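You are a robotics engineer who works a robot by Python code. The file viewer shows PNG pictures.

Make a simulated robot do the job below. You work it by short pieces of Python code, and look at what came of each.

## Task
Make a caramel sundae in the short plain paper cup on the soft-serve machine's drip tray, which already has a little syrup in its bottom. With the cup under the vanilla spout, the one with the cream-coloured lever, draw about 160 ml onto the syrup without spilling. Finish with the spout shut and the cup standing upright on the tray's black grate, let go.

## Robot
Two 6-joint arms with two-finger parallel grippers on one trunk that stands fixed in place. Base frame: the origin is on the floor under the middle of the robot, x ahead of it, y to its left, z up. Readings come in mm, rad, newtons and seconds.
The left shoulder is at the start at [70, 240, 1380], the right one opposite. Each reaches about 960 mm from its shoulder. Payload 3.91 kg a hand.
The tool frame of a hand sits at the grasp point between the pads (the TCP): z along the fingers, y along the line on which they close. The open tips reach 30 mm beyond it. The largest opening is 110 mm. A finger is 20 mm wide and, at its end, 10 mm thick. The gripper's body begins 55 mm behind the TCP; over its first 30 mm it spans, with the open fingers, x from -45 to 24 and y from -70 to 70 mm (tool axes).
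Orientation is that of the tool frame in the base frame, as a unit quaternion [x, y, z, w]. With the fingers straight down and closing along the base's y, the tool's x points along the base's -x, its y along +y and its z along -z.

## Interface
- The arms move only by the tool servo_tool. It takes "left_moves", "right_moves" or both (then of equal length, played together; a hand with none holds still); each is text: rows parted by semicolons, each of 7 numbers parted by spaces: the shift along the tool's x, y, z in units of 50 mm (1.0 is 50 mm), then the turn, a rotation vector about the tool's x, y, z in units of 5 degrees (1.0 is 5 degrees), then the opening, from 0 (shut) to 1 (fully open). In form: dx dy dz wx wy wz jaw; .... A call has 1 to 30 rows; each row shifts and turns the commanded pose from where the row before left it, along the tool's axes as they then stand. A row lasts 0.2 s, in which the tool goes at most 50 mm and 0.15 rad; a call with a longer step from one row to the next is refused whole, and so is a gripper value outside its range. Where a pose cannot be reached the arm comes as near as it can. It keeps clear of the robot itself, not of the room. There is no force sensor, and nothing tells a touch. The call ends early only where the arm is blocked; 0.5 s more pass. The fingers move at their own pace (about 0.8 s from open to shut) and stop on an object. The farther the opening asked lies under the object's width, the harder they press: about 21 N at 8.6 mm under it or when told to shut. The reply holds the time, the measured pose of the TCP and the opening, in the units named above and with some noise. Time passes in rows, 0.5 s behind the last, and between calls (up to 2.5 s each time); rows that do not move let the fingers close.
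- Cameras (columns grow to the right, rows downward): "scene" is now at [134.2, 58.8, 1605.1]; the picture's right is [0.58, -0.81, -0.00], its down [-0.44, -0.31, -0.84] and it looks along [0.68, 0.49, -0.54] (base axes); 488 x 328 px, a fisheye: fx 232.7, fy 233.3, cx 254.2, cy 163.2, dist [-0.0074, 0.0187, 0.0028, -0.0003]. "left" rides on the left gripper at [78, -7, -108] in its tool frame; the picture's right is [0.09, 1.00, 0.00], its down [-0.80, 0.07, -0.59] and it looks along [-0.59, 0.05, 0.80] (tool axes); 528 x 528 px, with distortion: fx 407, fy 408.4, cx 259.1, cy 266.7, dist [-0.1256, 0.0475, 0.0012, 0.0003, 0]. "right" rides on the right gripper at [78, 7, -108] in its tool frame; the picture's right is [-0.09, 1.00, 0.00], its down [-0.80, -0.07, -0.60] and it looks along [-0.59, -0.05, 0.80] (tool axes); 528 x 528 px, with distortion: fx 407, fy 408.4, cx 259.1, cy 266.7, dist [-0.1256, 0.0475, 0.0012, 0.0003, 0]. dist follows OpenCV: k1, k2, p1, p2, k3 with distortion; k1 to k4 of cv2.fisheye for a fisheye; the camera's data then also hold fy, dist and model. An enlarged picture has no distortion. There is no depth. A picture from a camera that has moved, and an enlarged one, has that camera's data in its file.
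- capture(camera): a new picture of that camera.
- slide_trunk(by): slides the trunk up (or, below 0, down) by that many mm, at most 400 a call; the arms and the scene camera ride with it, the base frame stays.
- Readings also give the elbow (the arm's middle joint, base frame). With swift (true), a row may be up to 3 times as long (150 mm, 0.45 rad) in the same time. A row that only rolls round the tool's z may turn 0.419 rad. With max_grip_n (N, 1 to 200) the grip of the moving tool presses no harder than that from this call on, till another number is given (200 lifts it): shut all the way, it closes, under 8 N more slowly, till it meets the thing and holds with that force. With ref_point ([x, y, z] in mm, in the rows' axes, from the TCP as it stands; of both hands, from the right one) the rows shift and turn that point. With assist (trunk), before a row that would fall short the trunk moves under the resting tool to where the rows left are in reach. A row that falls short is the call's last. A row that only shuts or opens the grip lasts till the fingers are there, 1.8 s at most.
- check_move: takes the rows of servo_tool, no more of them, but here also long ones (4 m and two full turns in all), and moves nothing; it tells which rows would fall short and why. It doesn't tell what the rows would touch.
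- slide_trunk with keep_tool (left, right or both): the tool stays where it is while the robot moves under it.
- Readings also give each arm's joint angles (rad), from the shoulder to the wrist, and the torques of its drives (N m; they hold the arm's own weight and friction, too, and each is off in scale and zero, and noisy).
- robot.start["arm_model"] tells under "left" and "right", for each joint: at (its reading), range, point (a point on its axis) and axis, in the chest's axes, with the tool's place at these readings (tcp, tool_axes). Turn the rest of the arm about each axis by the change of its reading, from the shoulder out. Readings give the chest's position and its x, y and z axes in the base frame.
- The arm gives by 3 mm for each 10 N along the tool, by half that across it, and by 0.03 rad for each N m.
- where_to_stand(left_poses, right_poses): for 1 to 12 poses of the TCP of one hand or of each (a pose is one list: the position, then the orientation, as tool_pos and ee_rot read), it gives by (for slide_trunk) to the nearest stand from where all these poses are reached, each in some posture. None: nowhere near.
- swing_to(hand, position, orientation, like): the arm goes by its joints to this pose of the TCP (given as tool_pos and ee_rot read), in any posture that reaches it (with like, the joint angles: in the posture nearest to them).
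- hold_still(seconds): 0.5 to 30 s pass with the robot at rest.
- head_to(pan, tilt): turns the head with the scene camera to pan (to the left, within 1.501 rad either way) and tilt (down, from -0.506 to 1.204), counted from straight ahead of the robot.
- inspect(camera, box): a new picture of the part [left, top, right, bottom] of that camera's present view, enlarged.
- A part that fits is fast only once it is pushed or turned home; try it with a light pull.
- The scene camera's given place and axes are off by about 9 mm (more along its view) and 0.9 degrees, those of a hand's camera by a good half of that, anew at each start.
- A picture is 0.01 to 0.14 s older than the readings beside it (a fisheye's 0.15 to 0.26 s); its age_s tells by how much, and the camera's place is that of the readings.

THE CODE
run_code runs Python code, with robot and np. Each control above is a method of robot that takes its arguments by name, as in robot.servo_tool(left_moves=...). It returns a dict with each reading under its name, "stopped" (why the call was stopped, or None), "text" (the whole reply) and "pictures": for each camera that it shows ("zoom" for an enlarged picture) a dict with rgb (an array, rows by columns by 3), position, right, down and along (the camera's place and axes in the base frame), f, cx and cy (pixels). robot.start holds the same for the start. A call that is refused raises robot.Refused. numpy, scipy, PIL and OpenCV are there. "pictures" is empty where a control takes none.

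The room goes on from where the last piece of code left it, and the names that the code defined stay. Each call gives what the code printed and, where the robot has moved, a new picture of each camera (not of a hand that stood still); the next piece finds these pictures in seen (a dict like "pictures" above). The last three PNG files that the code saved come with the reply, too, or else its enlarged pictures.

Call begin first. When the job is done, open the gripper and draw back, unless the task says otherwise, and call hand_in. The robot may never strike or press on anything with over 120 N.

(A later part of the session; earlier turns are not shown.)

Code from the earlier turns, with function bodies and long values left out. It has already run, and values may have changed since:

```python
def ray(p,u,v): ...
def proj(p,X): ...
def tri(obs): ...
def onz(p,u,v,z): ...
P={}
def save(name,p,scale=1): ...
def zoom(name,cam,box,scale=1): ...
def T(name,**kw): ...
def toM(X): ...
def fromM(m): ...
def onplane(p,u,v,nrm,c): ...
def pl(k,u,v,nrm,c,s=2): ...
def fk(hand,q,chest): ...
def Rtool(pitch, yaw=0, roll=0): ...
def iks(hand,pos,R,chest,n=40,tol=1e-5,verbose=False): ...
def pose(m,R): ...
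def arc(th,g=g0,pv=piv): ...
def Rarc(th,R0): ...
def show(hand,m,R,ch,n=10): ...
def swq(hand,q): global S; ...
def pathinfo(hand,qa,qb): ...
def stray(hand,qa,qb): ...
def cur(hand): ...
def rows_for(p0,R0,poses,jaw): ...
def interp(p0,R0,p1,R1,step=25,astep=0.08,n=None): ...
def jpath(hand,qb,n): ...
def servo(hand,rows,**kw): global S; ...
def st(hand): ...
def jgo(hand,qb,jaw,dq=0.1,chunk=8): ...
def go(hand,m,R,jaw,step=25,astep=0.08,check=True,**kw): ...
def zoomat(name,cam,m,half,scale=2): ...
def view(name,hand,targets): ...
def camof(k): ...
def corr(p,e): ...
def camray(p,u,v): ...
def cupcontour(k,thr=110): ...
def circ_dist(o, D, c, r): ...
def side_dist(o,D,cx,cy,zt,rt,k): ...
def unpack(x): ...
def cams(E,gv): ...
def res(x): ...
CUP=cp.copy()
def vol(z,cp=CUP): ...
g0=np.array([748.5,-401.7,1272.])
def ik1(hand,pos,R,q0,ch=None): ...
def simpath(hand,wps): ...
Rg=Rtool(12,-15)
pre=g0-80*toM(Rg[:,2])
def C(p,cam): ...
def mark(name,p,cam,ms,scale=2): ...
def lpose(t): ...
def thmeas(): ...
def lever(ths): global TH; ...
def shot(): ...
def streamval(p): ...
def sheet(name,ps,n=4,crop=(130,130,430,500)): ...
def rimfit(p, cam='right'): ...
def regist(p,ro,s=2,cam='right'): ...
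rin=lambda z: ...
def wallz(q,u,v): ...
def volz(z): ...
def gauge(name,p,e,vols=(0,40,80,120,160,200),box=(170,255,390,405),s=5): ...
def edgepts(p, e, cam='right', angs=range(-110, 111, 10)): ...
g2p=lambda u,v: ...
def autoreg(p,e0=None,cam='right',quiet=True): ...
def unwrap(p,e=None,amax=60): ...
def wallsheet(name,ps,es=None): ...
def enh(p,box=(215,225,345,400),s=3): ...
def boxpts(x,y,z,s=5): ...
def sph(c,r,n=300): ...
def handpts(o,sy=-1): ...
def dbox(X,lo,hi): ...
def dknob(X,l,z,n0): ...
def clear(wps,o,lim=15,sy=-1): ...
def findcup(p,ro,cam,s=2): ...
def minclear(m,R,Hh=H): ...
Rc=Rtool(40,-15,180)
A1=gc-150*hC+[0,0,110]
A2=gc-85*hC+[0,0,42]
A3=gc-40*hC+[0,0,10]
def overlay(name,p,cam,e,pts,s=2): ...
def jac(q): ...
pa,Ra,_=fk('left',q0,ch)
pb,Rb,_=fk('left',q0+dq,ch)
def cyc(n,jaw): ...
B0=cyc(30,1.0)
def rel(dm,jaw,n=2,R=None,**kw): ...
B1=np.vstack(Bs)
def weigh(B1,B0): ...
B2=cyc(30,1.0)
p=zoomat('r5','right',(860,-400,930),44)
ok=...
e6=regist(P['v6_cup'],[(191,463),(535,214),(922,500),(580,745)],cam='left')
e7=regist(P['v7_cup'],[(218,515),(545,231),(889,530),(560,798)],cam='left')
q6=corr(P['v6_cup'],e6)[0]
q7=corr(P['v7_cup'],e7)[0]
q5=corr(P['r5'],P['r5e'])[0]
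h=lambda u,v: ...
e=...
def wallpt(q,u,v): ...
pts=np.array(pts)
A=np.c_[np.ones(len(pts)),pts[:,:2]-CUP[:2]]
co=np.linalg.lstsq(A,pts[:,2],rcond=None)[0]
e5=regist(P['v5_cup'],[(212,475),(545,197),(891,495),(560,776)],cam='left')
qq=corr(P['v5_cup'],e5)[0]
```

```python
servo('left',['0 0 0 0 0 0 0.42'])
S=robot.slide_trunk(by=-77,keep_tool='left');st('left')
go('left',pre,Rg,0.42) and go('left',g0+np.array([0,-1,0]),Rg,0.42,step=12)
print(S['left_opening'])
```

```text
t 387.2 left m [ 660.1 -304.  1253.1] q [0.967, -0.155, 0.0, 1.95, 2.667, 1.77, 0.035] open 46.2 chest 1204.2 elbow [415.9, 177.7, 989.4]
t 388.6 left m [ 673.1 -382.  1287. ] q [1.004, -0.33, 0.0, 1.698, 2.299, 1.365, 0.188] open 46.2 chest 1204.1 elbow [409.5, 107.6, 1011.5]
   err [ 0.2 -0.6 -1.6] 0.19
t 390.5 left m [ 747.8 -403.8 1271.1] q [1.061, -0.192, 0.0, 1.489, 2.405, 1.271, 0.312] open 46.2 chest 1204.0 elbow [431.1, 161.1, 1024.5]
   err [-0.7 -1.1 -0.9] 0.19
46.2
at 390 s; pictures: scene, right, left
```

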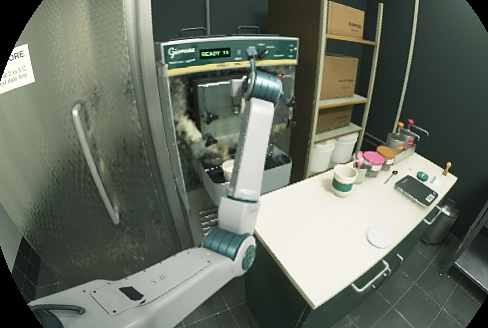

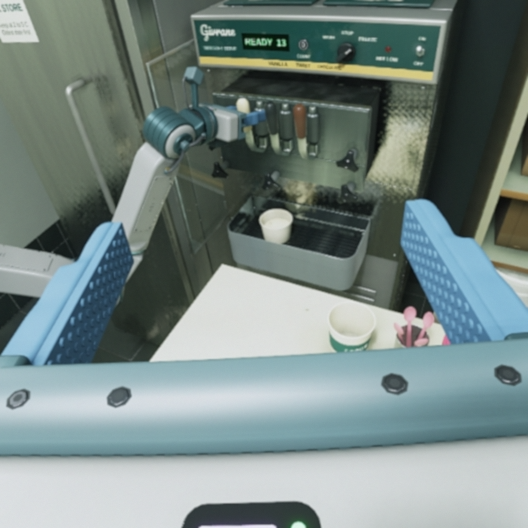

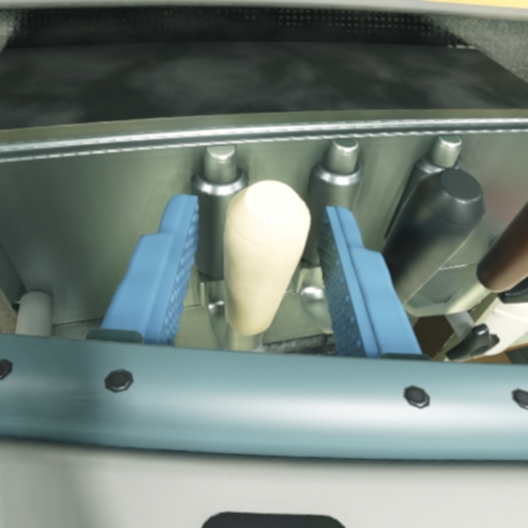

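```python
servo('left',['0 0 0 0 0 0 0']);st('left')
assert 20<S['left_opening']<26
GP,GR=cur('left');gm=toM(GP);TH=0.
film=[shot()]
try:
    lever([6]+[12]*11);film.append(shot())
    lever([12]*8);film.append(shot())
finally:
    lever([6,0])
film.append(shot());S=robot.hold_still(seconds=3);film.append(shot());P['rc6']=film[-1]
sheet('log',film,5);wallsheet('w',[film[0],film[-2],film[-1]])
```

```text
t 392.1 left m [ 747.6 -403.7 1270.9] q [1.061, -0.192, 0.0, 1.491, 2.405, 1.272, 0.311] open 22.8 chest 1204.0 elbow [430.4, 160.5, 1026.2]
  t 394.6 cmd 12 meas (8.9, 0.8) open 22.8 tq [29.83, -5.9, -0.23, 4.96, -0.13, -0.64, -0.17]
  t 396.5 cmd 12 meas (8.9, 0.8) open 22.8 tq [29.74, -6.25, -0.3, 5.22, -0.22, -0.6, -0.16]
  t 397.7 cmd 0 meas (0.2, -0.5) open 22.9 tq [39.58, -4.04, -0.45, 5.95, -0.33, -2.07, -0.03]
at 401 s; pictures: scene, left, log.png, w.png
```

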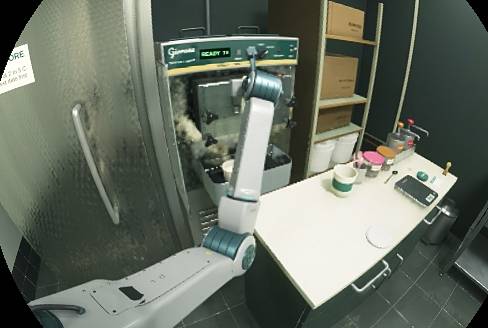

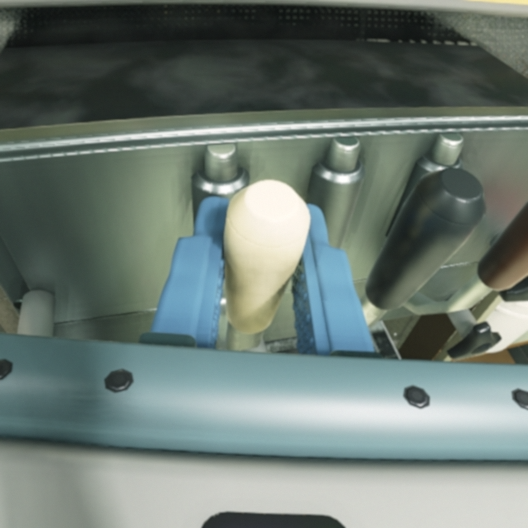

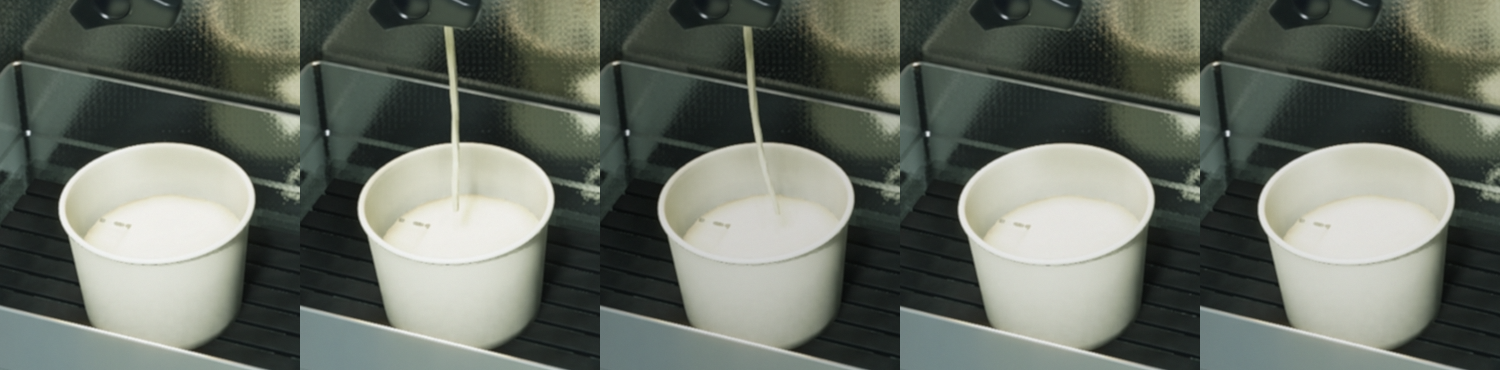

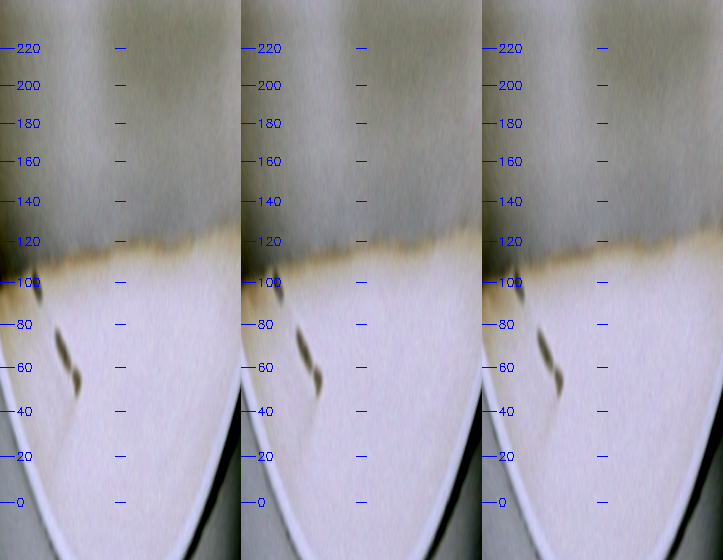

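```python
t_a=S['time']
try:
    lever([7]+[14]*6);fa=shot()
finally:
    lever([7,0])
S=robot.hold_still(seconds=1.5);fb=shot()
servo('left',['0 0 0 0 0 0 0.42']);st('left')
go('left',pre,Rg,0.42,step=15)
sheet('log',[fa,fb],2)
zoomat('r6l','right',(780,-440,1240),60)
```

```text
t 402.1 cmd 14 meas (12.3, 1.7) open 22.9 tq [28.52, -5.43, -0.09, 4.97, -0.13, -0.36, -0.12]
  t 403.2 cmd 0 meas (-0.1, 0.3) open 22.9 tq [40.48, -3.12, -0.57, 5.42, -0.33, -2.17, -0.19]
t 406.3 left m [ 748.4 -403.8 1272.1] q [1.07, -0.192, 0.0, 1.48, 2.407, 1.278, 0.316] open 46.0 chest 1202.9 elbow [435.0, 163.6, 1027.7]
t 408.1 left m [ 673.  -379.6 1288.8] q [1.004, -0.326, 0.0, 1.71, 2.313, 1.37, 0.178] open 46.0 chest 1202.8 elbow [408.9, 108.7, 1011.9]
   err [0.  1.8 0.2] 0.61
at 408 s; pictures: scene, left, log.png, r6l.png
```

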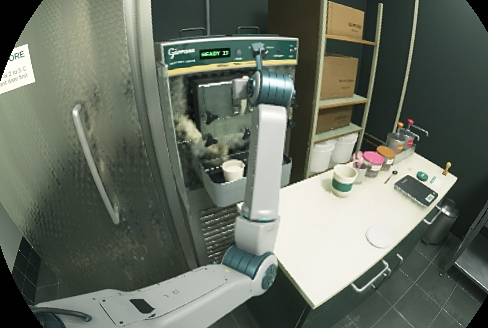

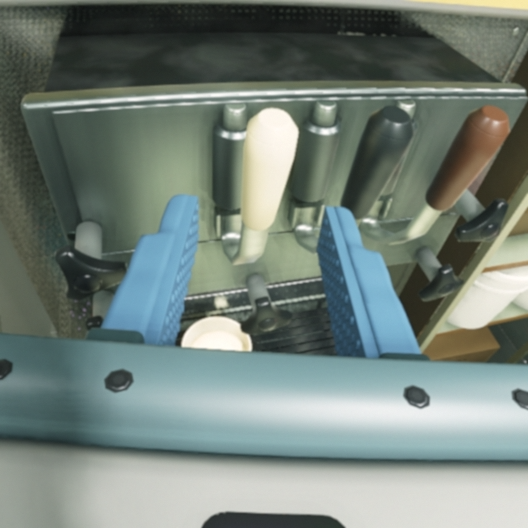

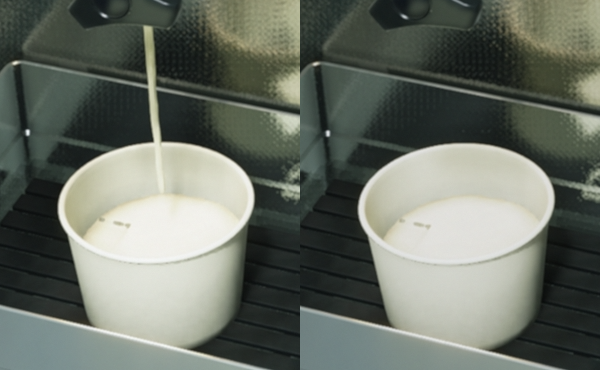

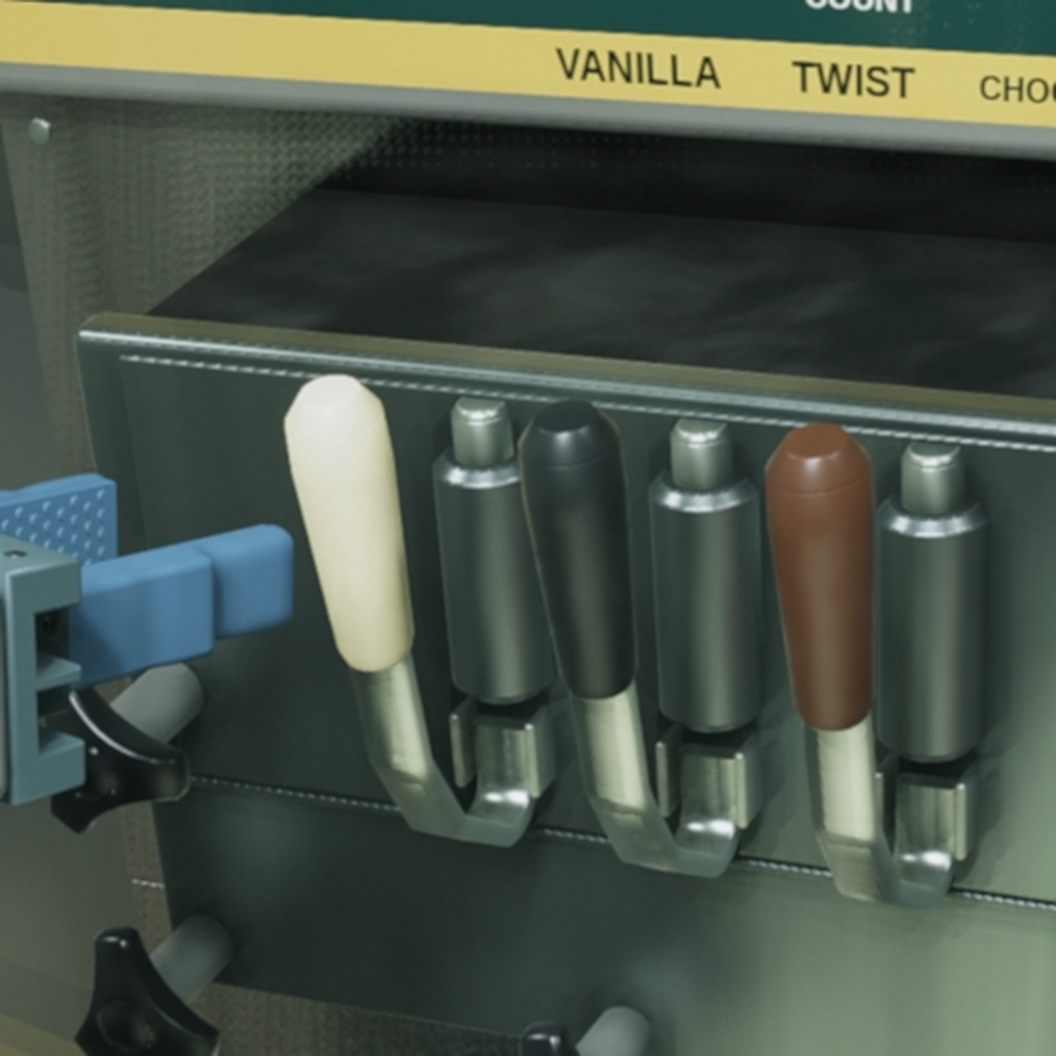

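```python
ok=go('left',(665,-320,1240),Rtool(15,-22),0.42)
S=robot.slide_trunk(by=1278.3-S['chest position'][2],keep_tool='left');st('left')
ok=ok and go('left',(690,-335,1110),Rtool(15,-20),0.42) and go('left',A1+[-5,0,30],Rtool(25,-15),0.42)
ok=ok and go('left',A1+[-5,0,30],Rtool(25,-15,90),0.42,astep=0.13) and go('left',A1+[-5,0,30],Rtool(25,-15,178),0.42,astep=0.13) and go('left',A1,Rc,1.0)
ok=ok and go('left',A2,Rc,1.0,step=15) and go('left',A3,Rc,1.0,step=10)
zoomat('rn','right',(790,-390,970),70)
```

```text
t 409.5 left m [ 663.8 -318.5 1240.2] q [0.864, -0.225, 0.0, 1.953, 2.546, 1.494, 0.047] open 46.0 chest 1202.9 elbow [384.9, 145.6, 960.7]
   err [-1.2  1.5  0.2] 0.34
t 411.2 left m [ 663.8 -318.6 1239.8] q [0.693, -0.232, 0.0, 1.979, 2.548, 1.356, 0.096] open 46.0 chest 1275.9 elbow [339.6, 145.3, 983.3]
t 413.5 left m [ 692.5 -335.4 1112.3] q [0.496, -0.188, 0.0, 1.827, 2.498, 1.061, 0.312] open 46.0 chest 1275.8 elbow [279.4, 167.5, 930.9]
   err [ 2.5 -0.4  2.3] 0.11
t 414.6 left m [ 697.4 -358.1 1075.5] q [0.559, -0.222, 0.0, 1.688, 2.417, 1.196, 0.412] open 46.0 chest 1276.0 elbow [299.5, 151.7, 947.9]
   err [ 0.4 -0.4  0.3] 0.41
t 417.6 left m [ 696.1 -359.1 1074.4] q [0.56, -0.225, 0.0, 1.684, 2.419, 1.201, -1.159] open 46.0 chest 1276.0 elbow [299.8, 147.2, 948.0]
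   err [-0.9 -1.4 -0.8] 0.39
t 420.5 left m [ 696.1 -356.7 1075.3] q [0.559, -0.218, 0.0, 1.693, 2.435, 1.199, -2.707] open 46.0 chest 1276.0 elbow [301.3, 153.0, 947.2]
   err [-1.   1.   0.1] 0.44
t 422.2 left m [ 702.5 -358.4 1044.8] q [0.634, -0.161, 0.0, 1.606, 2.588, 1.443, -2.737] open 110.0 chest 1276.0 elbow [326.0, 172.3, 964.4]
   err [ 0.5 -0.7 -0.4] 0.18
t 424.2 left m [ 766.8 -373.5  976.3] q [0.674, -0.065, 0.0, 1.33, 2.658, 1.236, -2.62] open 110.0 chest 1276.0 elbow [344.3, 213.8, 967.8]
   err [ 1.9  1.  -0.9] 0.23
t 425.9 left m [ 807.8 -387.4  945.9] q [0.749, -0.024, 0.0, 1.107, 2.672, 1.098, -2.557] open 110.0 chest 1276.0 elbow [362.0, 231.2, 992.4]
   err [-0.5 -1.2  0.7] 0.18
at 426 s; pictures: scene, right, left, rn.png
```

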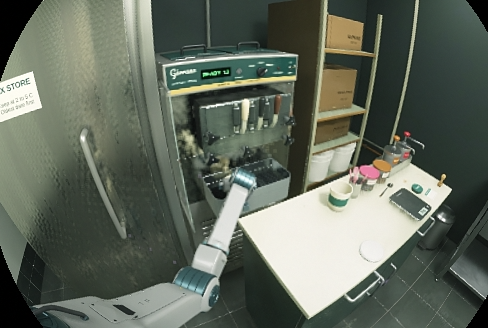

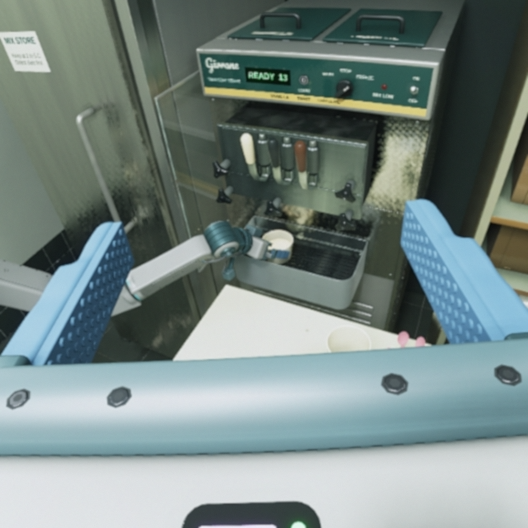

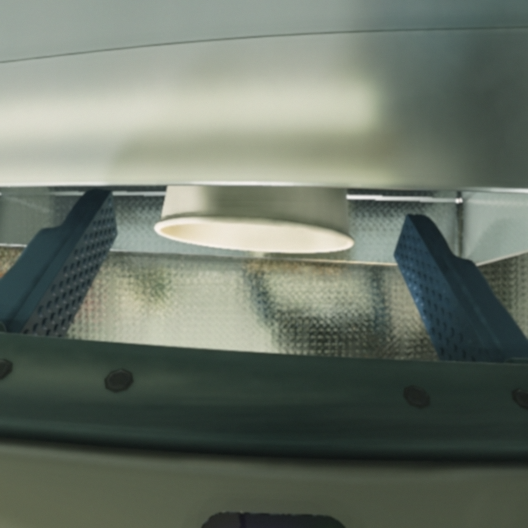

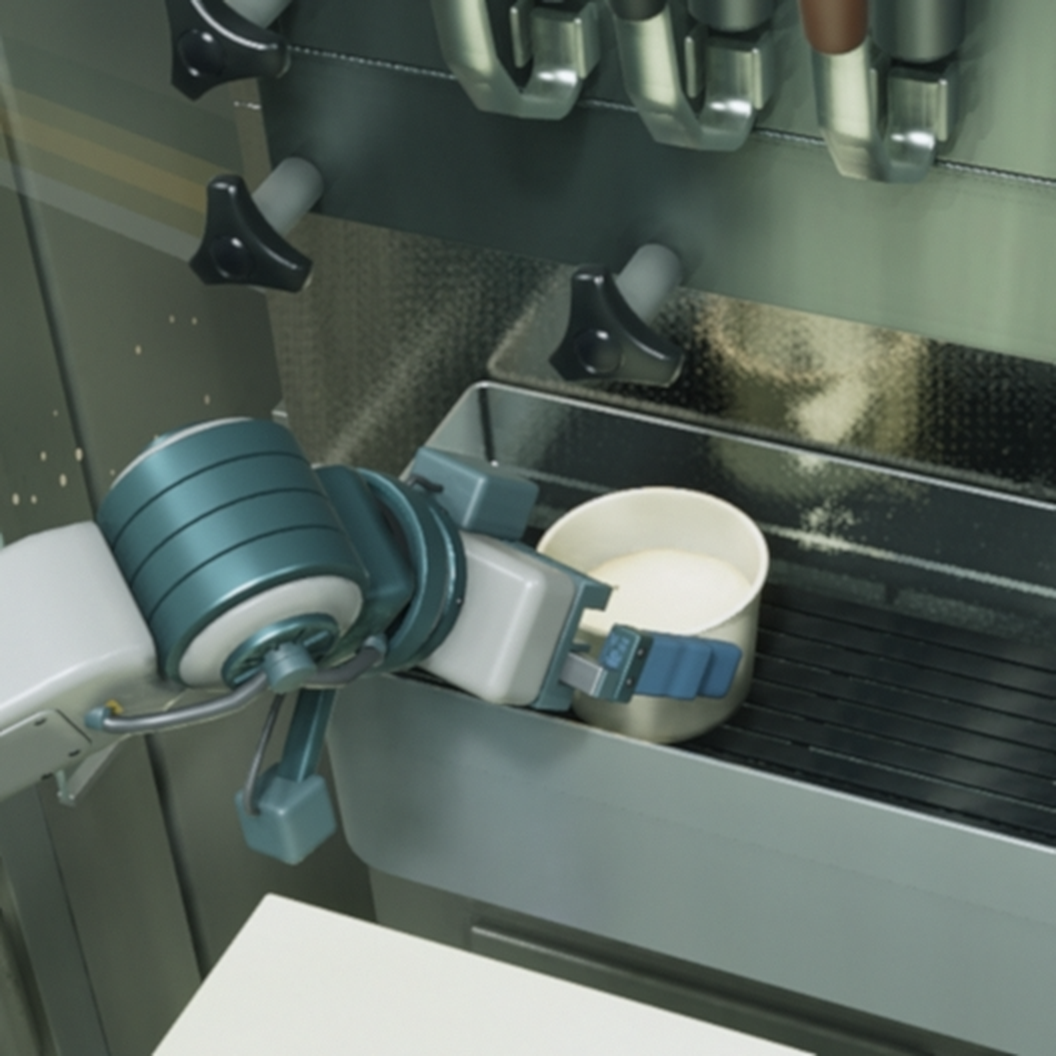

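```python
go('left',(850.3,-398.2,927.2),Rc,1.0,step=8)
servo('left',['0 0 0 0 0 0 0'],max_grip_n=4);st('left')
servo('left',['0 0 0 0 0 0 0']*8);st('left')
zoomat('rn1','right',(830,-395,950),60)
rel([-1,0.3,11],0,4);st('left')
zoomat('rn2','right',(830,-395,950),60)
```

```text
t 427.6 left m [ 850.  -397.5  928.1] q [0.855, 0.012, 0.0, 0.852, 2.663, 0.956, -2.499] open 110.0 chest 1276.0 elbow [392.2, 246.7, 1022.5]
   err [-0.3  0.7  0.9] 0.49
t 431.2 left m [ 849.6 -397.5  928.1] q [0.857, 0.01, 0.0, 0.852, 2.663, 0.96, -2.501] open 79.5 chest 1276.0 elbow [392.2, 246.7, 1022.5]
t 432.9 left m [ 850.1 -397.5  928.6] q [0.855, 0.012, 0.0, 0.852, 2.663, 0.953, -2.498] open 76.9 chest 1276.0 elbow [392.2, 246.7, 1022.5]
t 434.1 left m [ 849.  -397.7  938.1] q [0.855, 0.01, 0.0, 0.881, 2.67, 0.981, -2.515] open 75.5 chest 1275.8 elbow [392.5, 246.8, 1023.7]
at 434 s; pictures: scene, left, rn1.png, rn2.png
```

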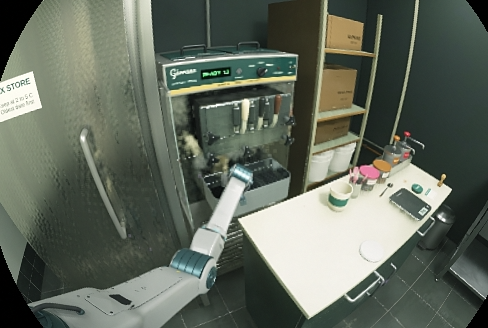

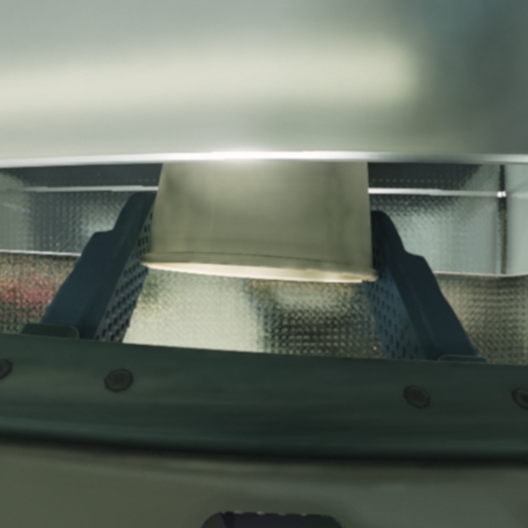

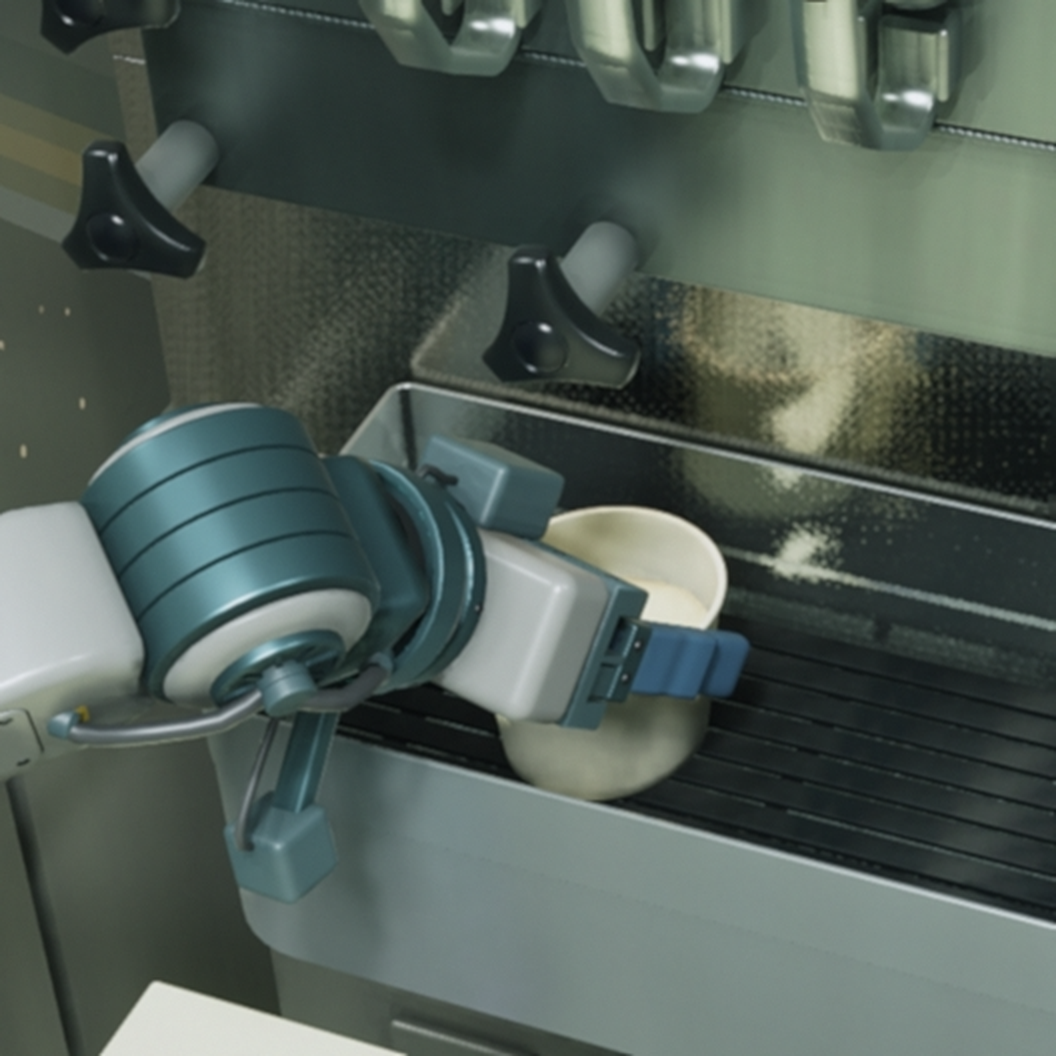

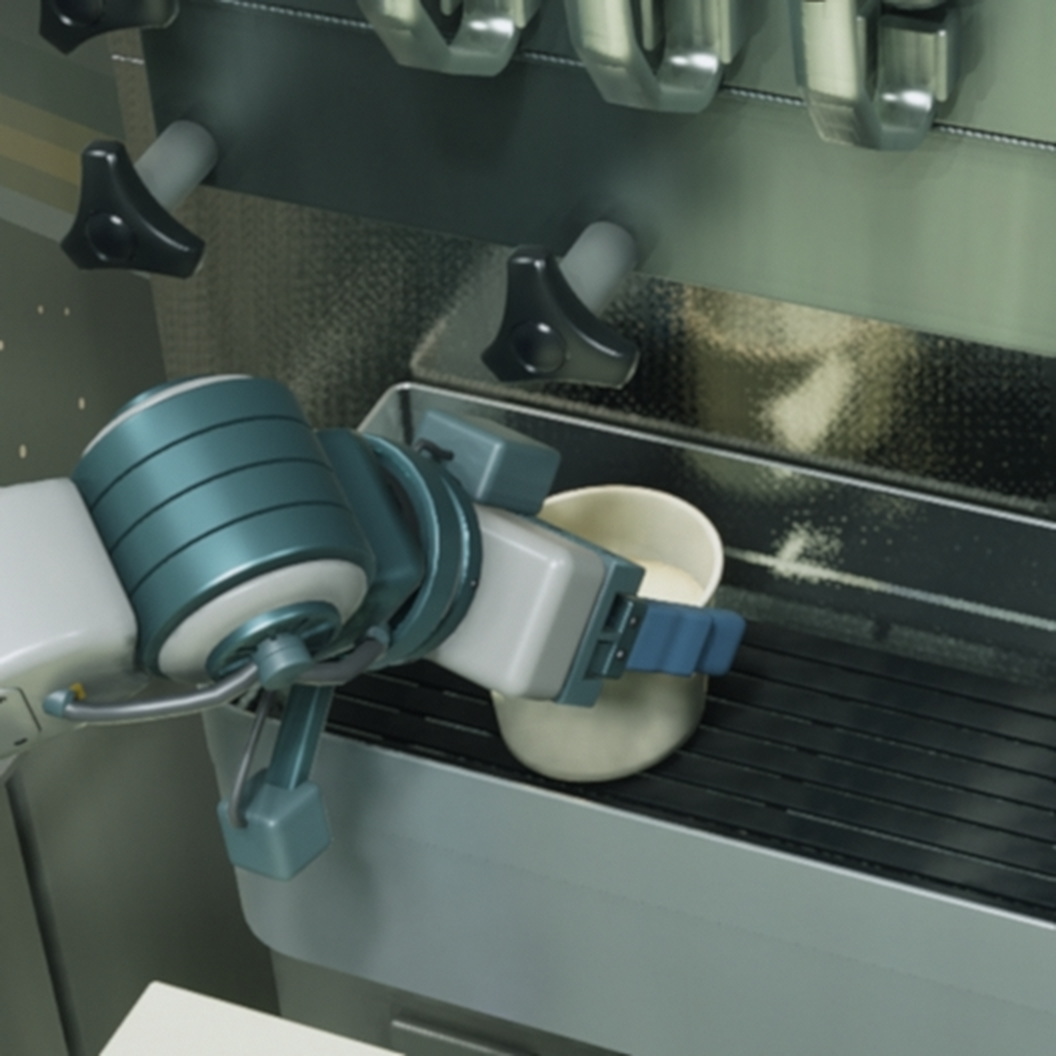

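```python
def cyc(n,jaw):
    up=rows_for(pa,Ra,[(pb,Rb)],jaw);dn=rows_for(pb,Rb,[(pa,Ra)],jaw);o=[]
    for i in range(n):
        a=servo('left',up);u=np.r_[a['left_joint torques'],toM(a['left_tool_pos']),a['left_opening']]
        if a['stopped']: break
        a=servo('left',dn);d=np.r_[a['left_joint torques'],toM(a['left_tool_pos']),a['left_opening']];o.append([u,d])
        if a['stopped'] or np.abs(d[7:10]-[849,-398,938.5]).max()>6: print('drift',d[7:10]);break
    return np.array(o)
Bs=[]
for k in range(10):
    b=cyc(3,0.0);Bs.append(b)
    if b[:,:,10].min()<72.5 or b[:,:,10].max()>79 or len(b)<3: print('abort',b[-1]);break
B3=np.vstack(Bs);print(len(B3),B3.mean(0)[:,7:],B1.mean(0)[:,7:])
zoomat('rn2','right',(830,-395,950),60)
weigh(B3,np.vstack([B0,B2]));print('gain:');weigh(B3,B1)
rel([1,-0.3,-11],0,6);st('left')
zoomat('rn2b','right',(830,-395,950),60)
servo('left',['0 0 0 0 0 0 1']);st('left')
S=robot.hold_still(seconds=1)
zoomat('rn3','right',(830,-395,950),60)
```

```text
30 [[ 851.682 -402.575  951.37    75.003]
 [ 848.481 -397.809  939.17    75.   ]] [[ 852.486 -402.445  951.017   75.2  ]
 [ 849.308 -397.868  938.777   75.2  ]]
J 1 dtau 1.477 g 184 +- 10  up/down [146. 222.]
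J 4 dtau 0.506 g 104 +- 8  up/down [119.  90.]
J 5 dtau -0.131 g 183 +- 13  up/down [215. 150.]
J 6 dtau -0.179 g 145 +- 7  up/down [148. 142.]
mass 143.9 +- 4.3
gain:
J 1 dtau 0.343 g 43 +- 11  up/down [30. 55.]
J 4 dtau 0.089 g 18 +- 9  up/down [23. 14.]
J 5 dtau -0.045 g 62 +- 14  up/down [48. 76.]
J 6 dtau -0.041 g 33 +- 8  up/down [30. 36.]
mass 34.2 +- 5.0
t 478.1 left m [ 848.6 -398.2  929.1] q [0.852, 0.009, 0.0, 0.867, 2.663, 0.963, -2.499] open 75.0 chest 1275.8 elbow [393.3, 244.4, 1020.6]
t 478.8 left m [ 847.8 -398.4  930. ] q [0.853, 0.009, 0.0, 0.864, 2.663, 0.965, -2.501] open 110.0 chest 1275.8 elbow [392.4, 240.6, 1020.2]
at 480 s; pictures: scene, left, rn2.png, rn2b.png, rn3.png
```

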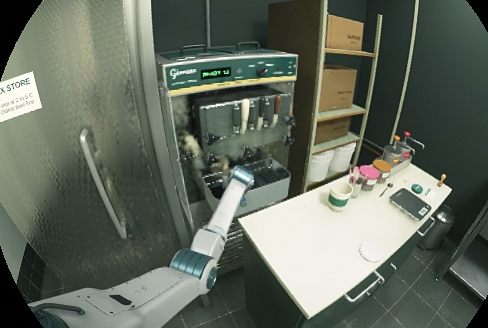

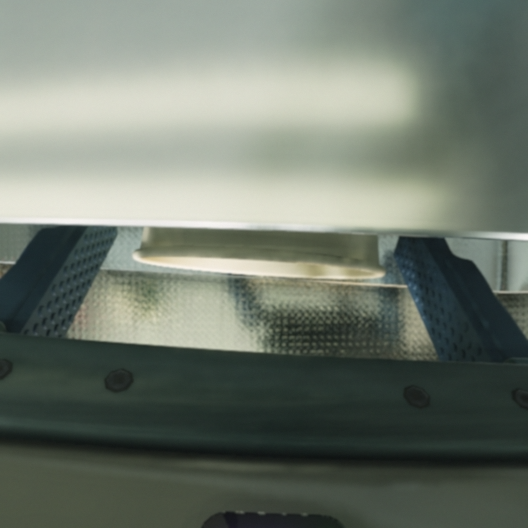

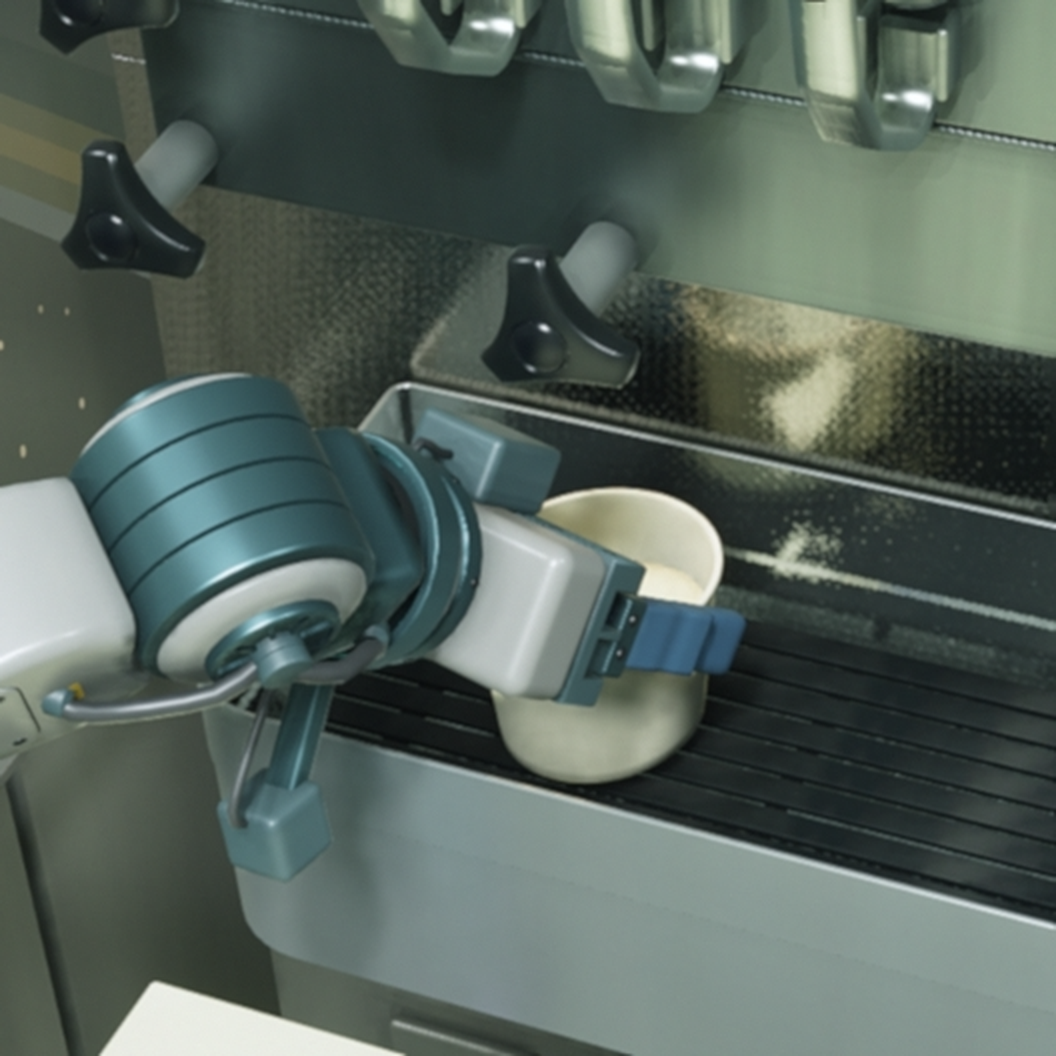

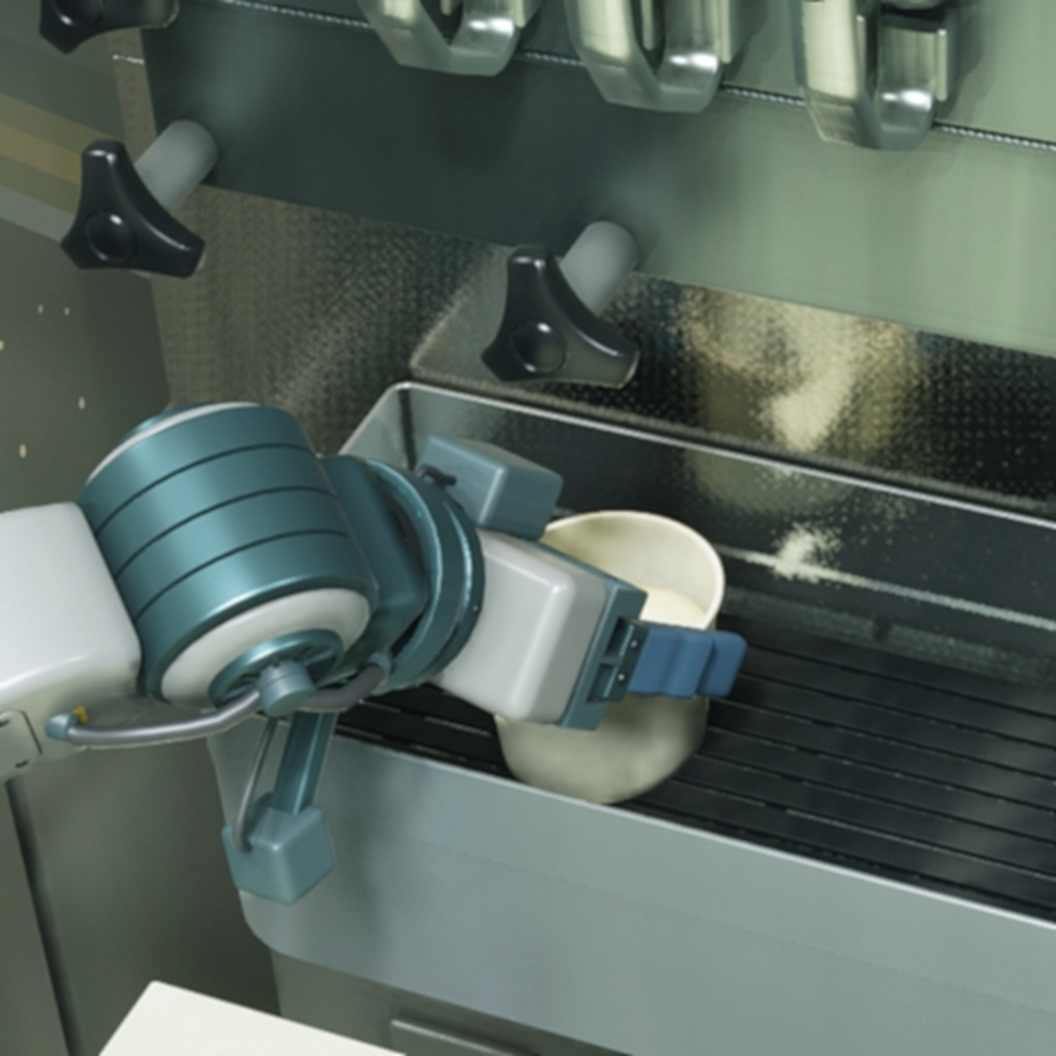

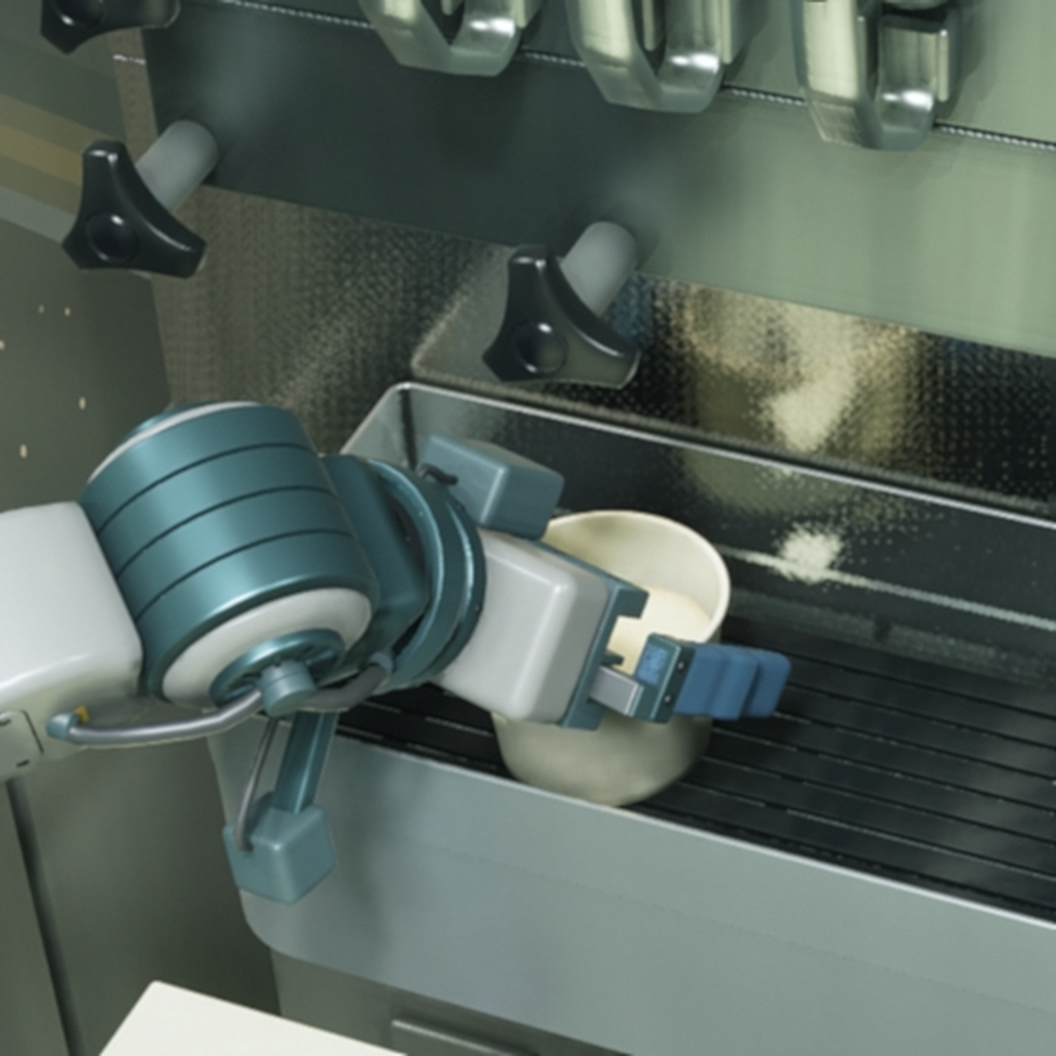

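```python
ok=go('left',A3+[0,0,3],Rc,1.0,step=10) and go('left',A2,Rc,1.0,step=12) and go('left',A1,Rc,1.0,step=15)
p=zoomat('r7','right',(860,-400,930),44)
e=autoreg(p);wallsheet('w',[P['r5'],p],[P['r5e'],e])
zoomat('l7','left',(860,-400,925),80)
```

```text
t 481.4 left m [ 807.9 -386.   948.2] q [0.747, -0.024, 0.0, 1.114, 2.667, 1.098, -2.559] open 110.0 chest 1275.6 elbow [364.2, 230.1, 988.3]
   err [-0.4  0.2 -0. ] 0.23
t 483.1 left m [ 763.8 -375.9  978.5] q [0.675, -0.07, 0.0, 1.328, 2.649, 1.239, -2.623] open 110.0 chest 1275.6 elbow [341.1, 212.6, 971.6]
   err [-1.  -1.4  1.3] 0.34
t 485.0 left m [ 703.2 -355.3 1044.7] q [0.632, -0.155, 0.0, 1.609, 2.595, 1.447, -2.737] open 110.0 chest 1275.6 elbow [326.2, 178.5, 963.1]
   err [ 1.2  2.4 -0.5] 0.27
at 485 s; pictures: scene, left, r7.png, w.png, l7.png
```

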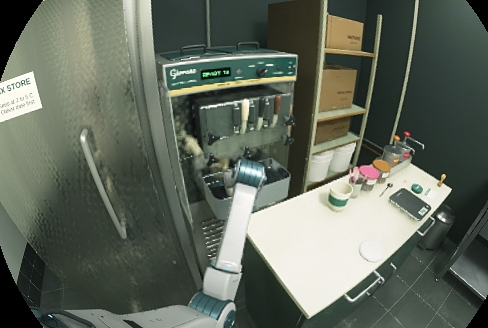

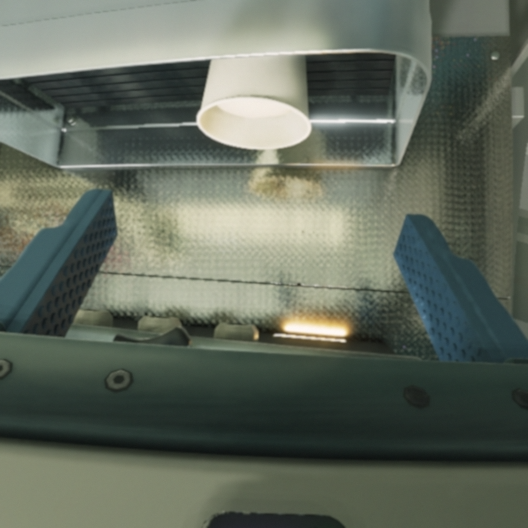

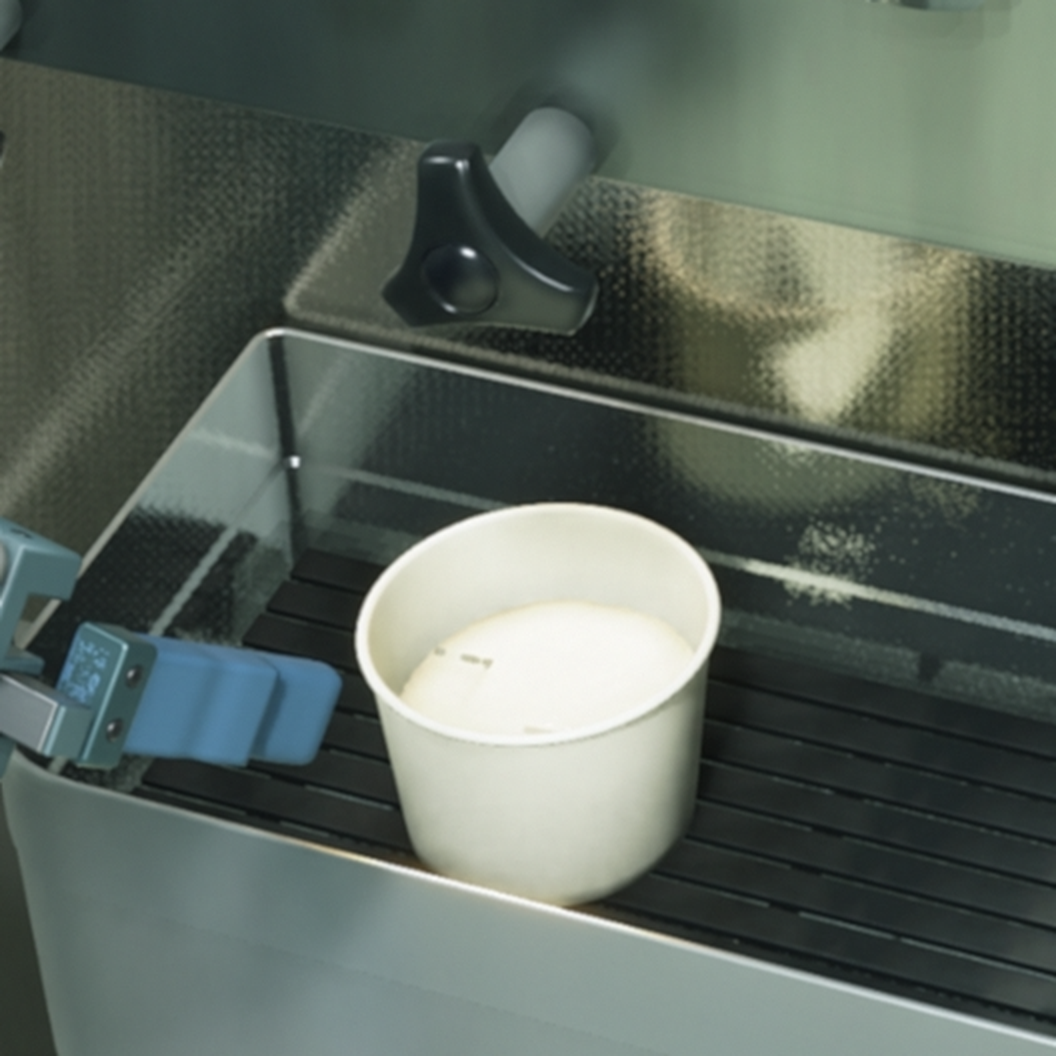

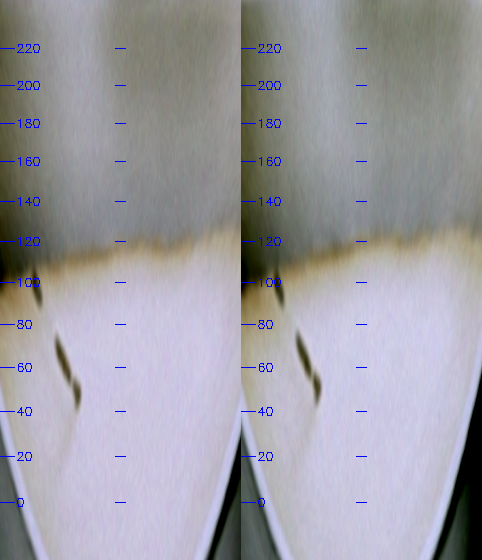

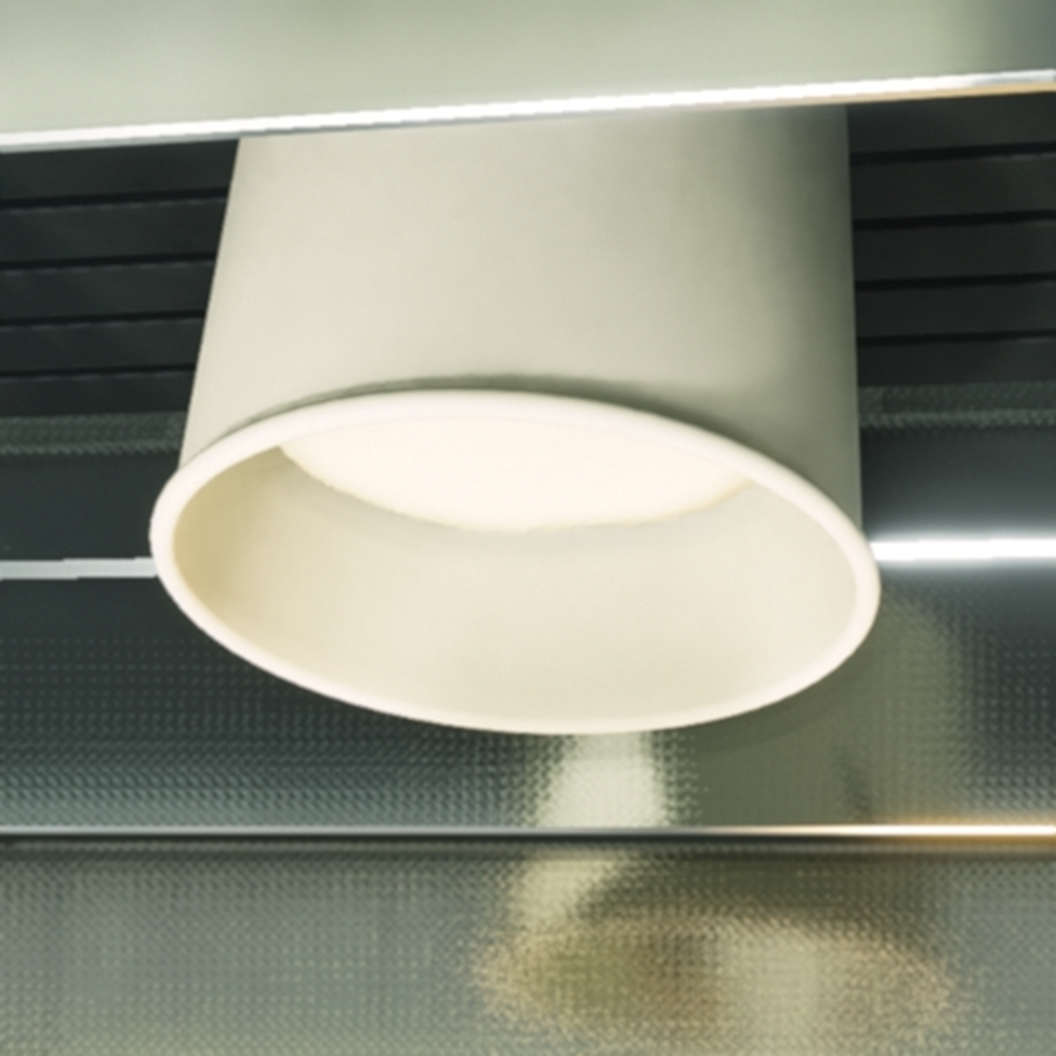

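```python
servo('left',['0 0 0 0 0 0 0.42'],max_grip_n=200)
ok=go('left',A1+[-10,0,30],Rtool(25,-15,178),0.42) and go('left',A1+[-10,0,30],Rtool(25,-15,90),0.42,astep=0.13) and go('left',A1+[-10,0,30],Rtool(25,-15,0),0.42,astep=0.13)
if ok:
    go('left',(700,-355,1050),Rtool(20,-18),1.0)
    S=robot.hold_still(seconds=15)
    zoomat('v8_cup','left',(860,-400,910),80)
```

```text
t 487.7 left m [ 690.8 -358.6 1072.9] q [0.548, -0.23, 0.0, 1.696, 2.419, 1.189, -2.697] open 45.5 chest 1275.6 elbow [292.8, 145.1, 947.4]
   err [-1.3 -0.9 -2.3] 0.52
t 490.6 left m [ 693.1 -356.8 1073.2] q [0.555, -0.225, 0.0, 1.696, 2.429, 1.204, -1.166] open 45.5 chest 1275.6 elbow [299.4, 149.3, 947.6]
   err [ 1.1  0.9 -2. ] 0.42
t 493.7 left m [ 691.6 -356.3 1075.3] q [0.553, -0.232, 0.0, 1.696, 2.41, 1.197, 0.408] open 45.5 chest 1275.6 elbow [296.6, 147.7, 949.6]
   err [-0.4  1.4  0.1] 0.45
t 495.1 left m [ 701.5 -357.  1050.4] q [0.49, -0.195, 0.0, 1.684, 2.449, 1.037, 0.421] open 109.7 chest 1277.1 elbow [277.3, 161.6, 932.9]
   err [ 1.5 -2.   0.4] 0.28
at 510 s; pictures: scene, left, v8_cup.png
```

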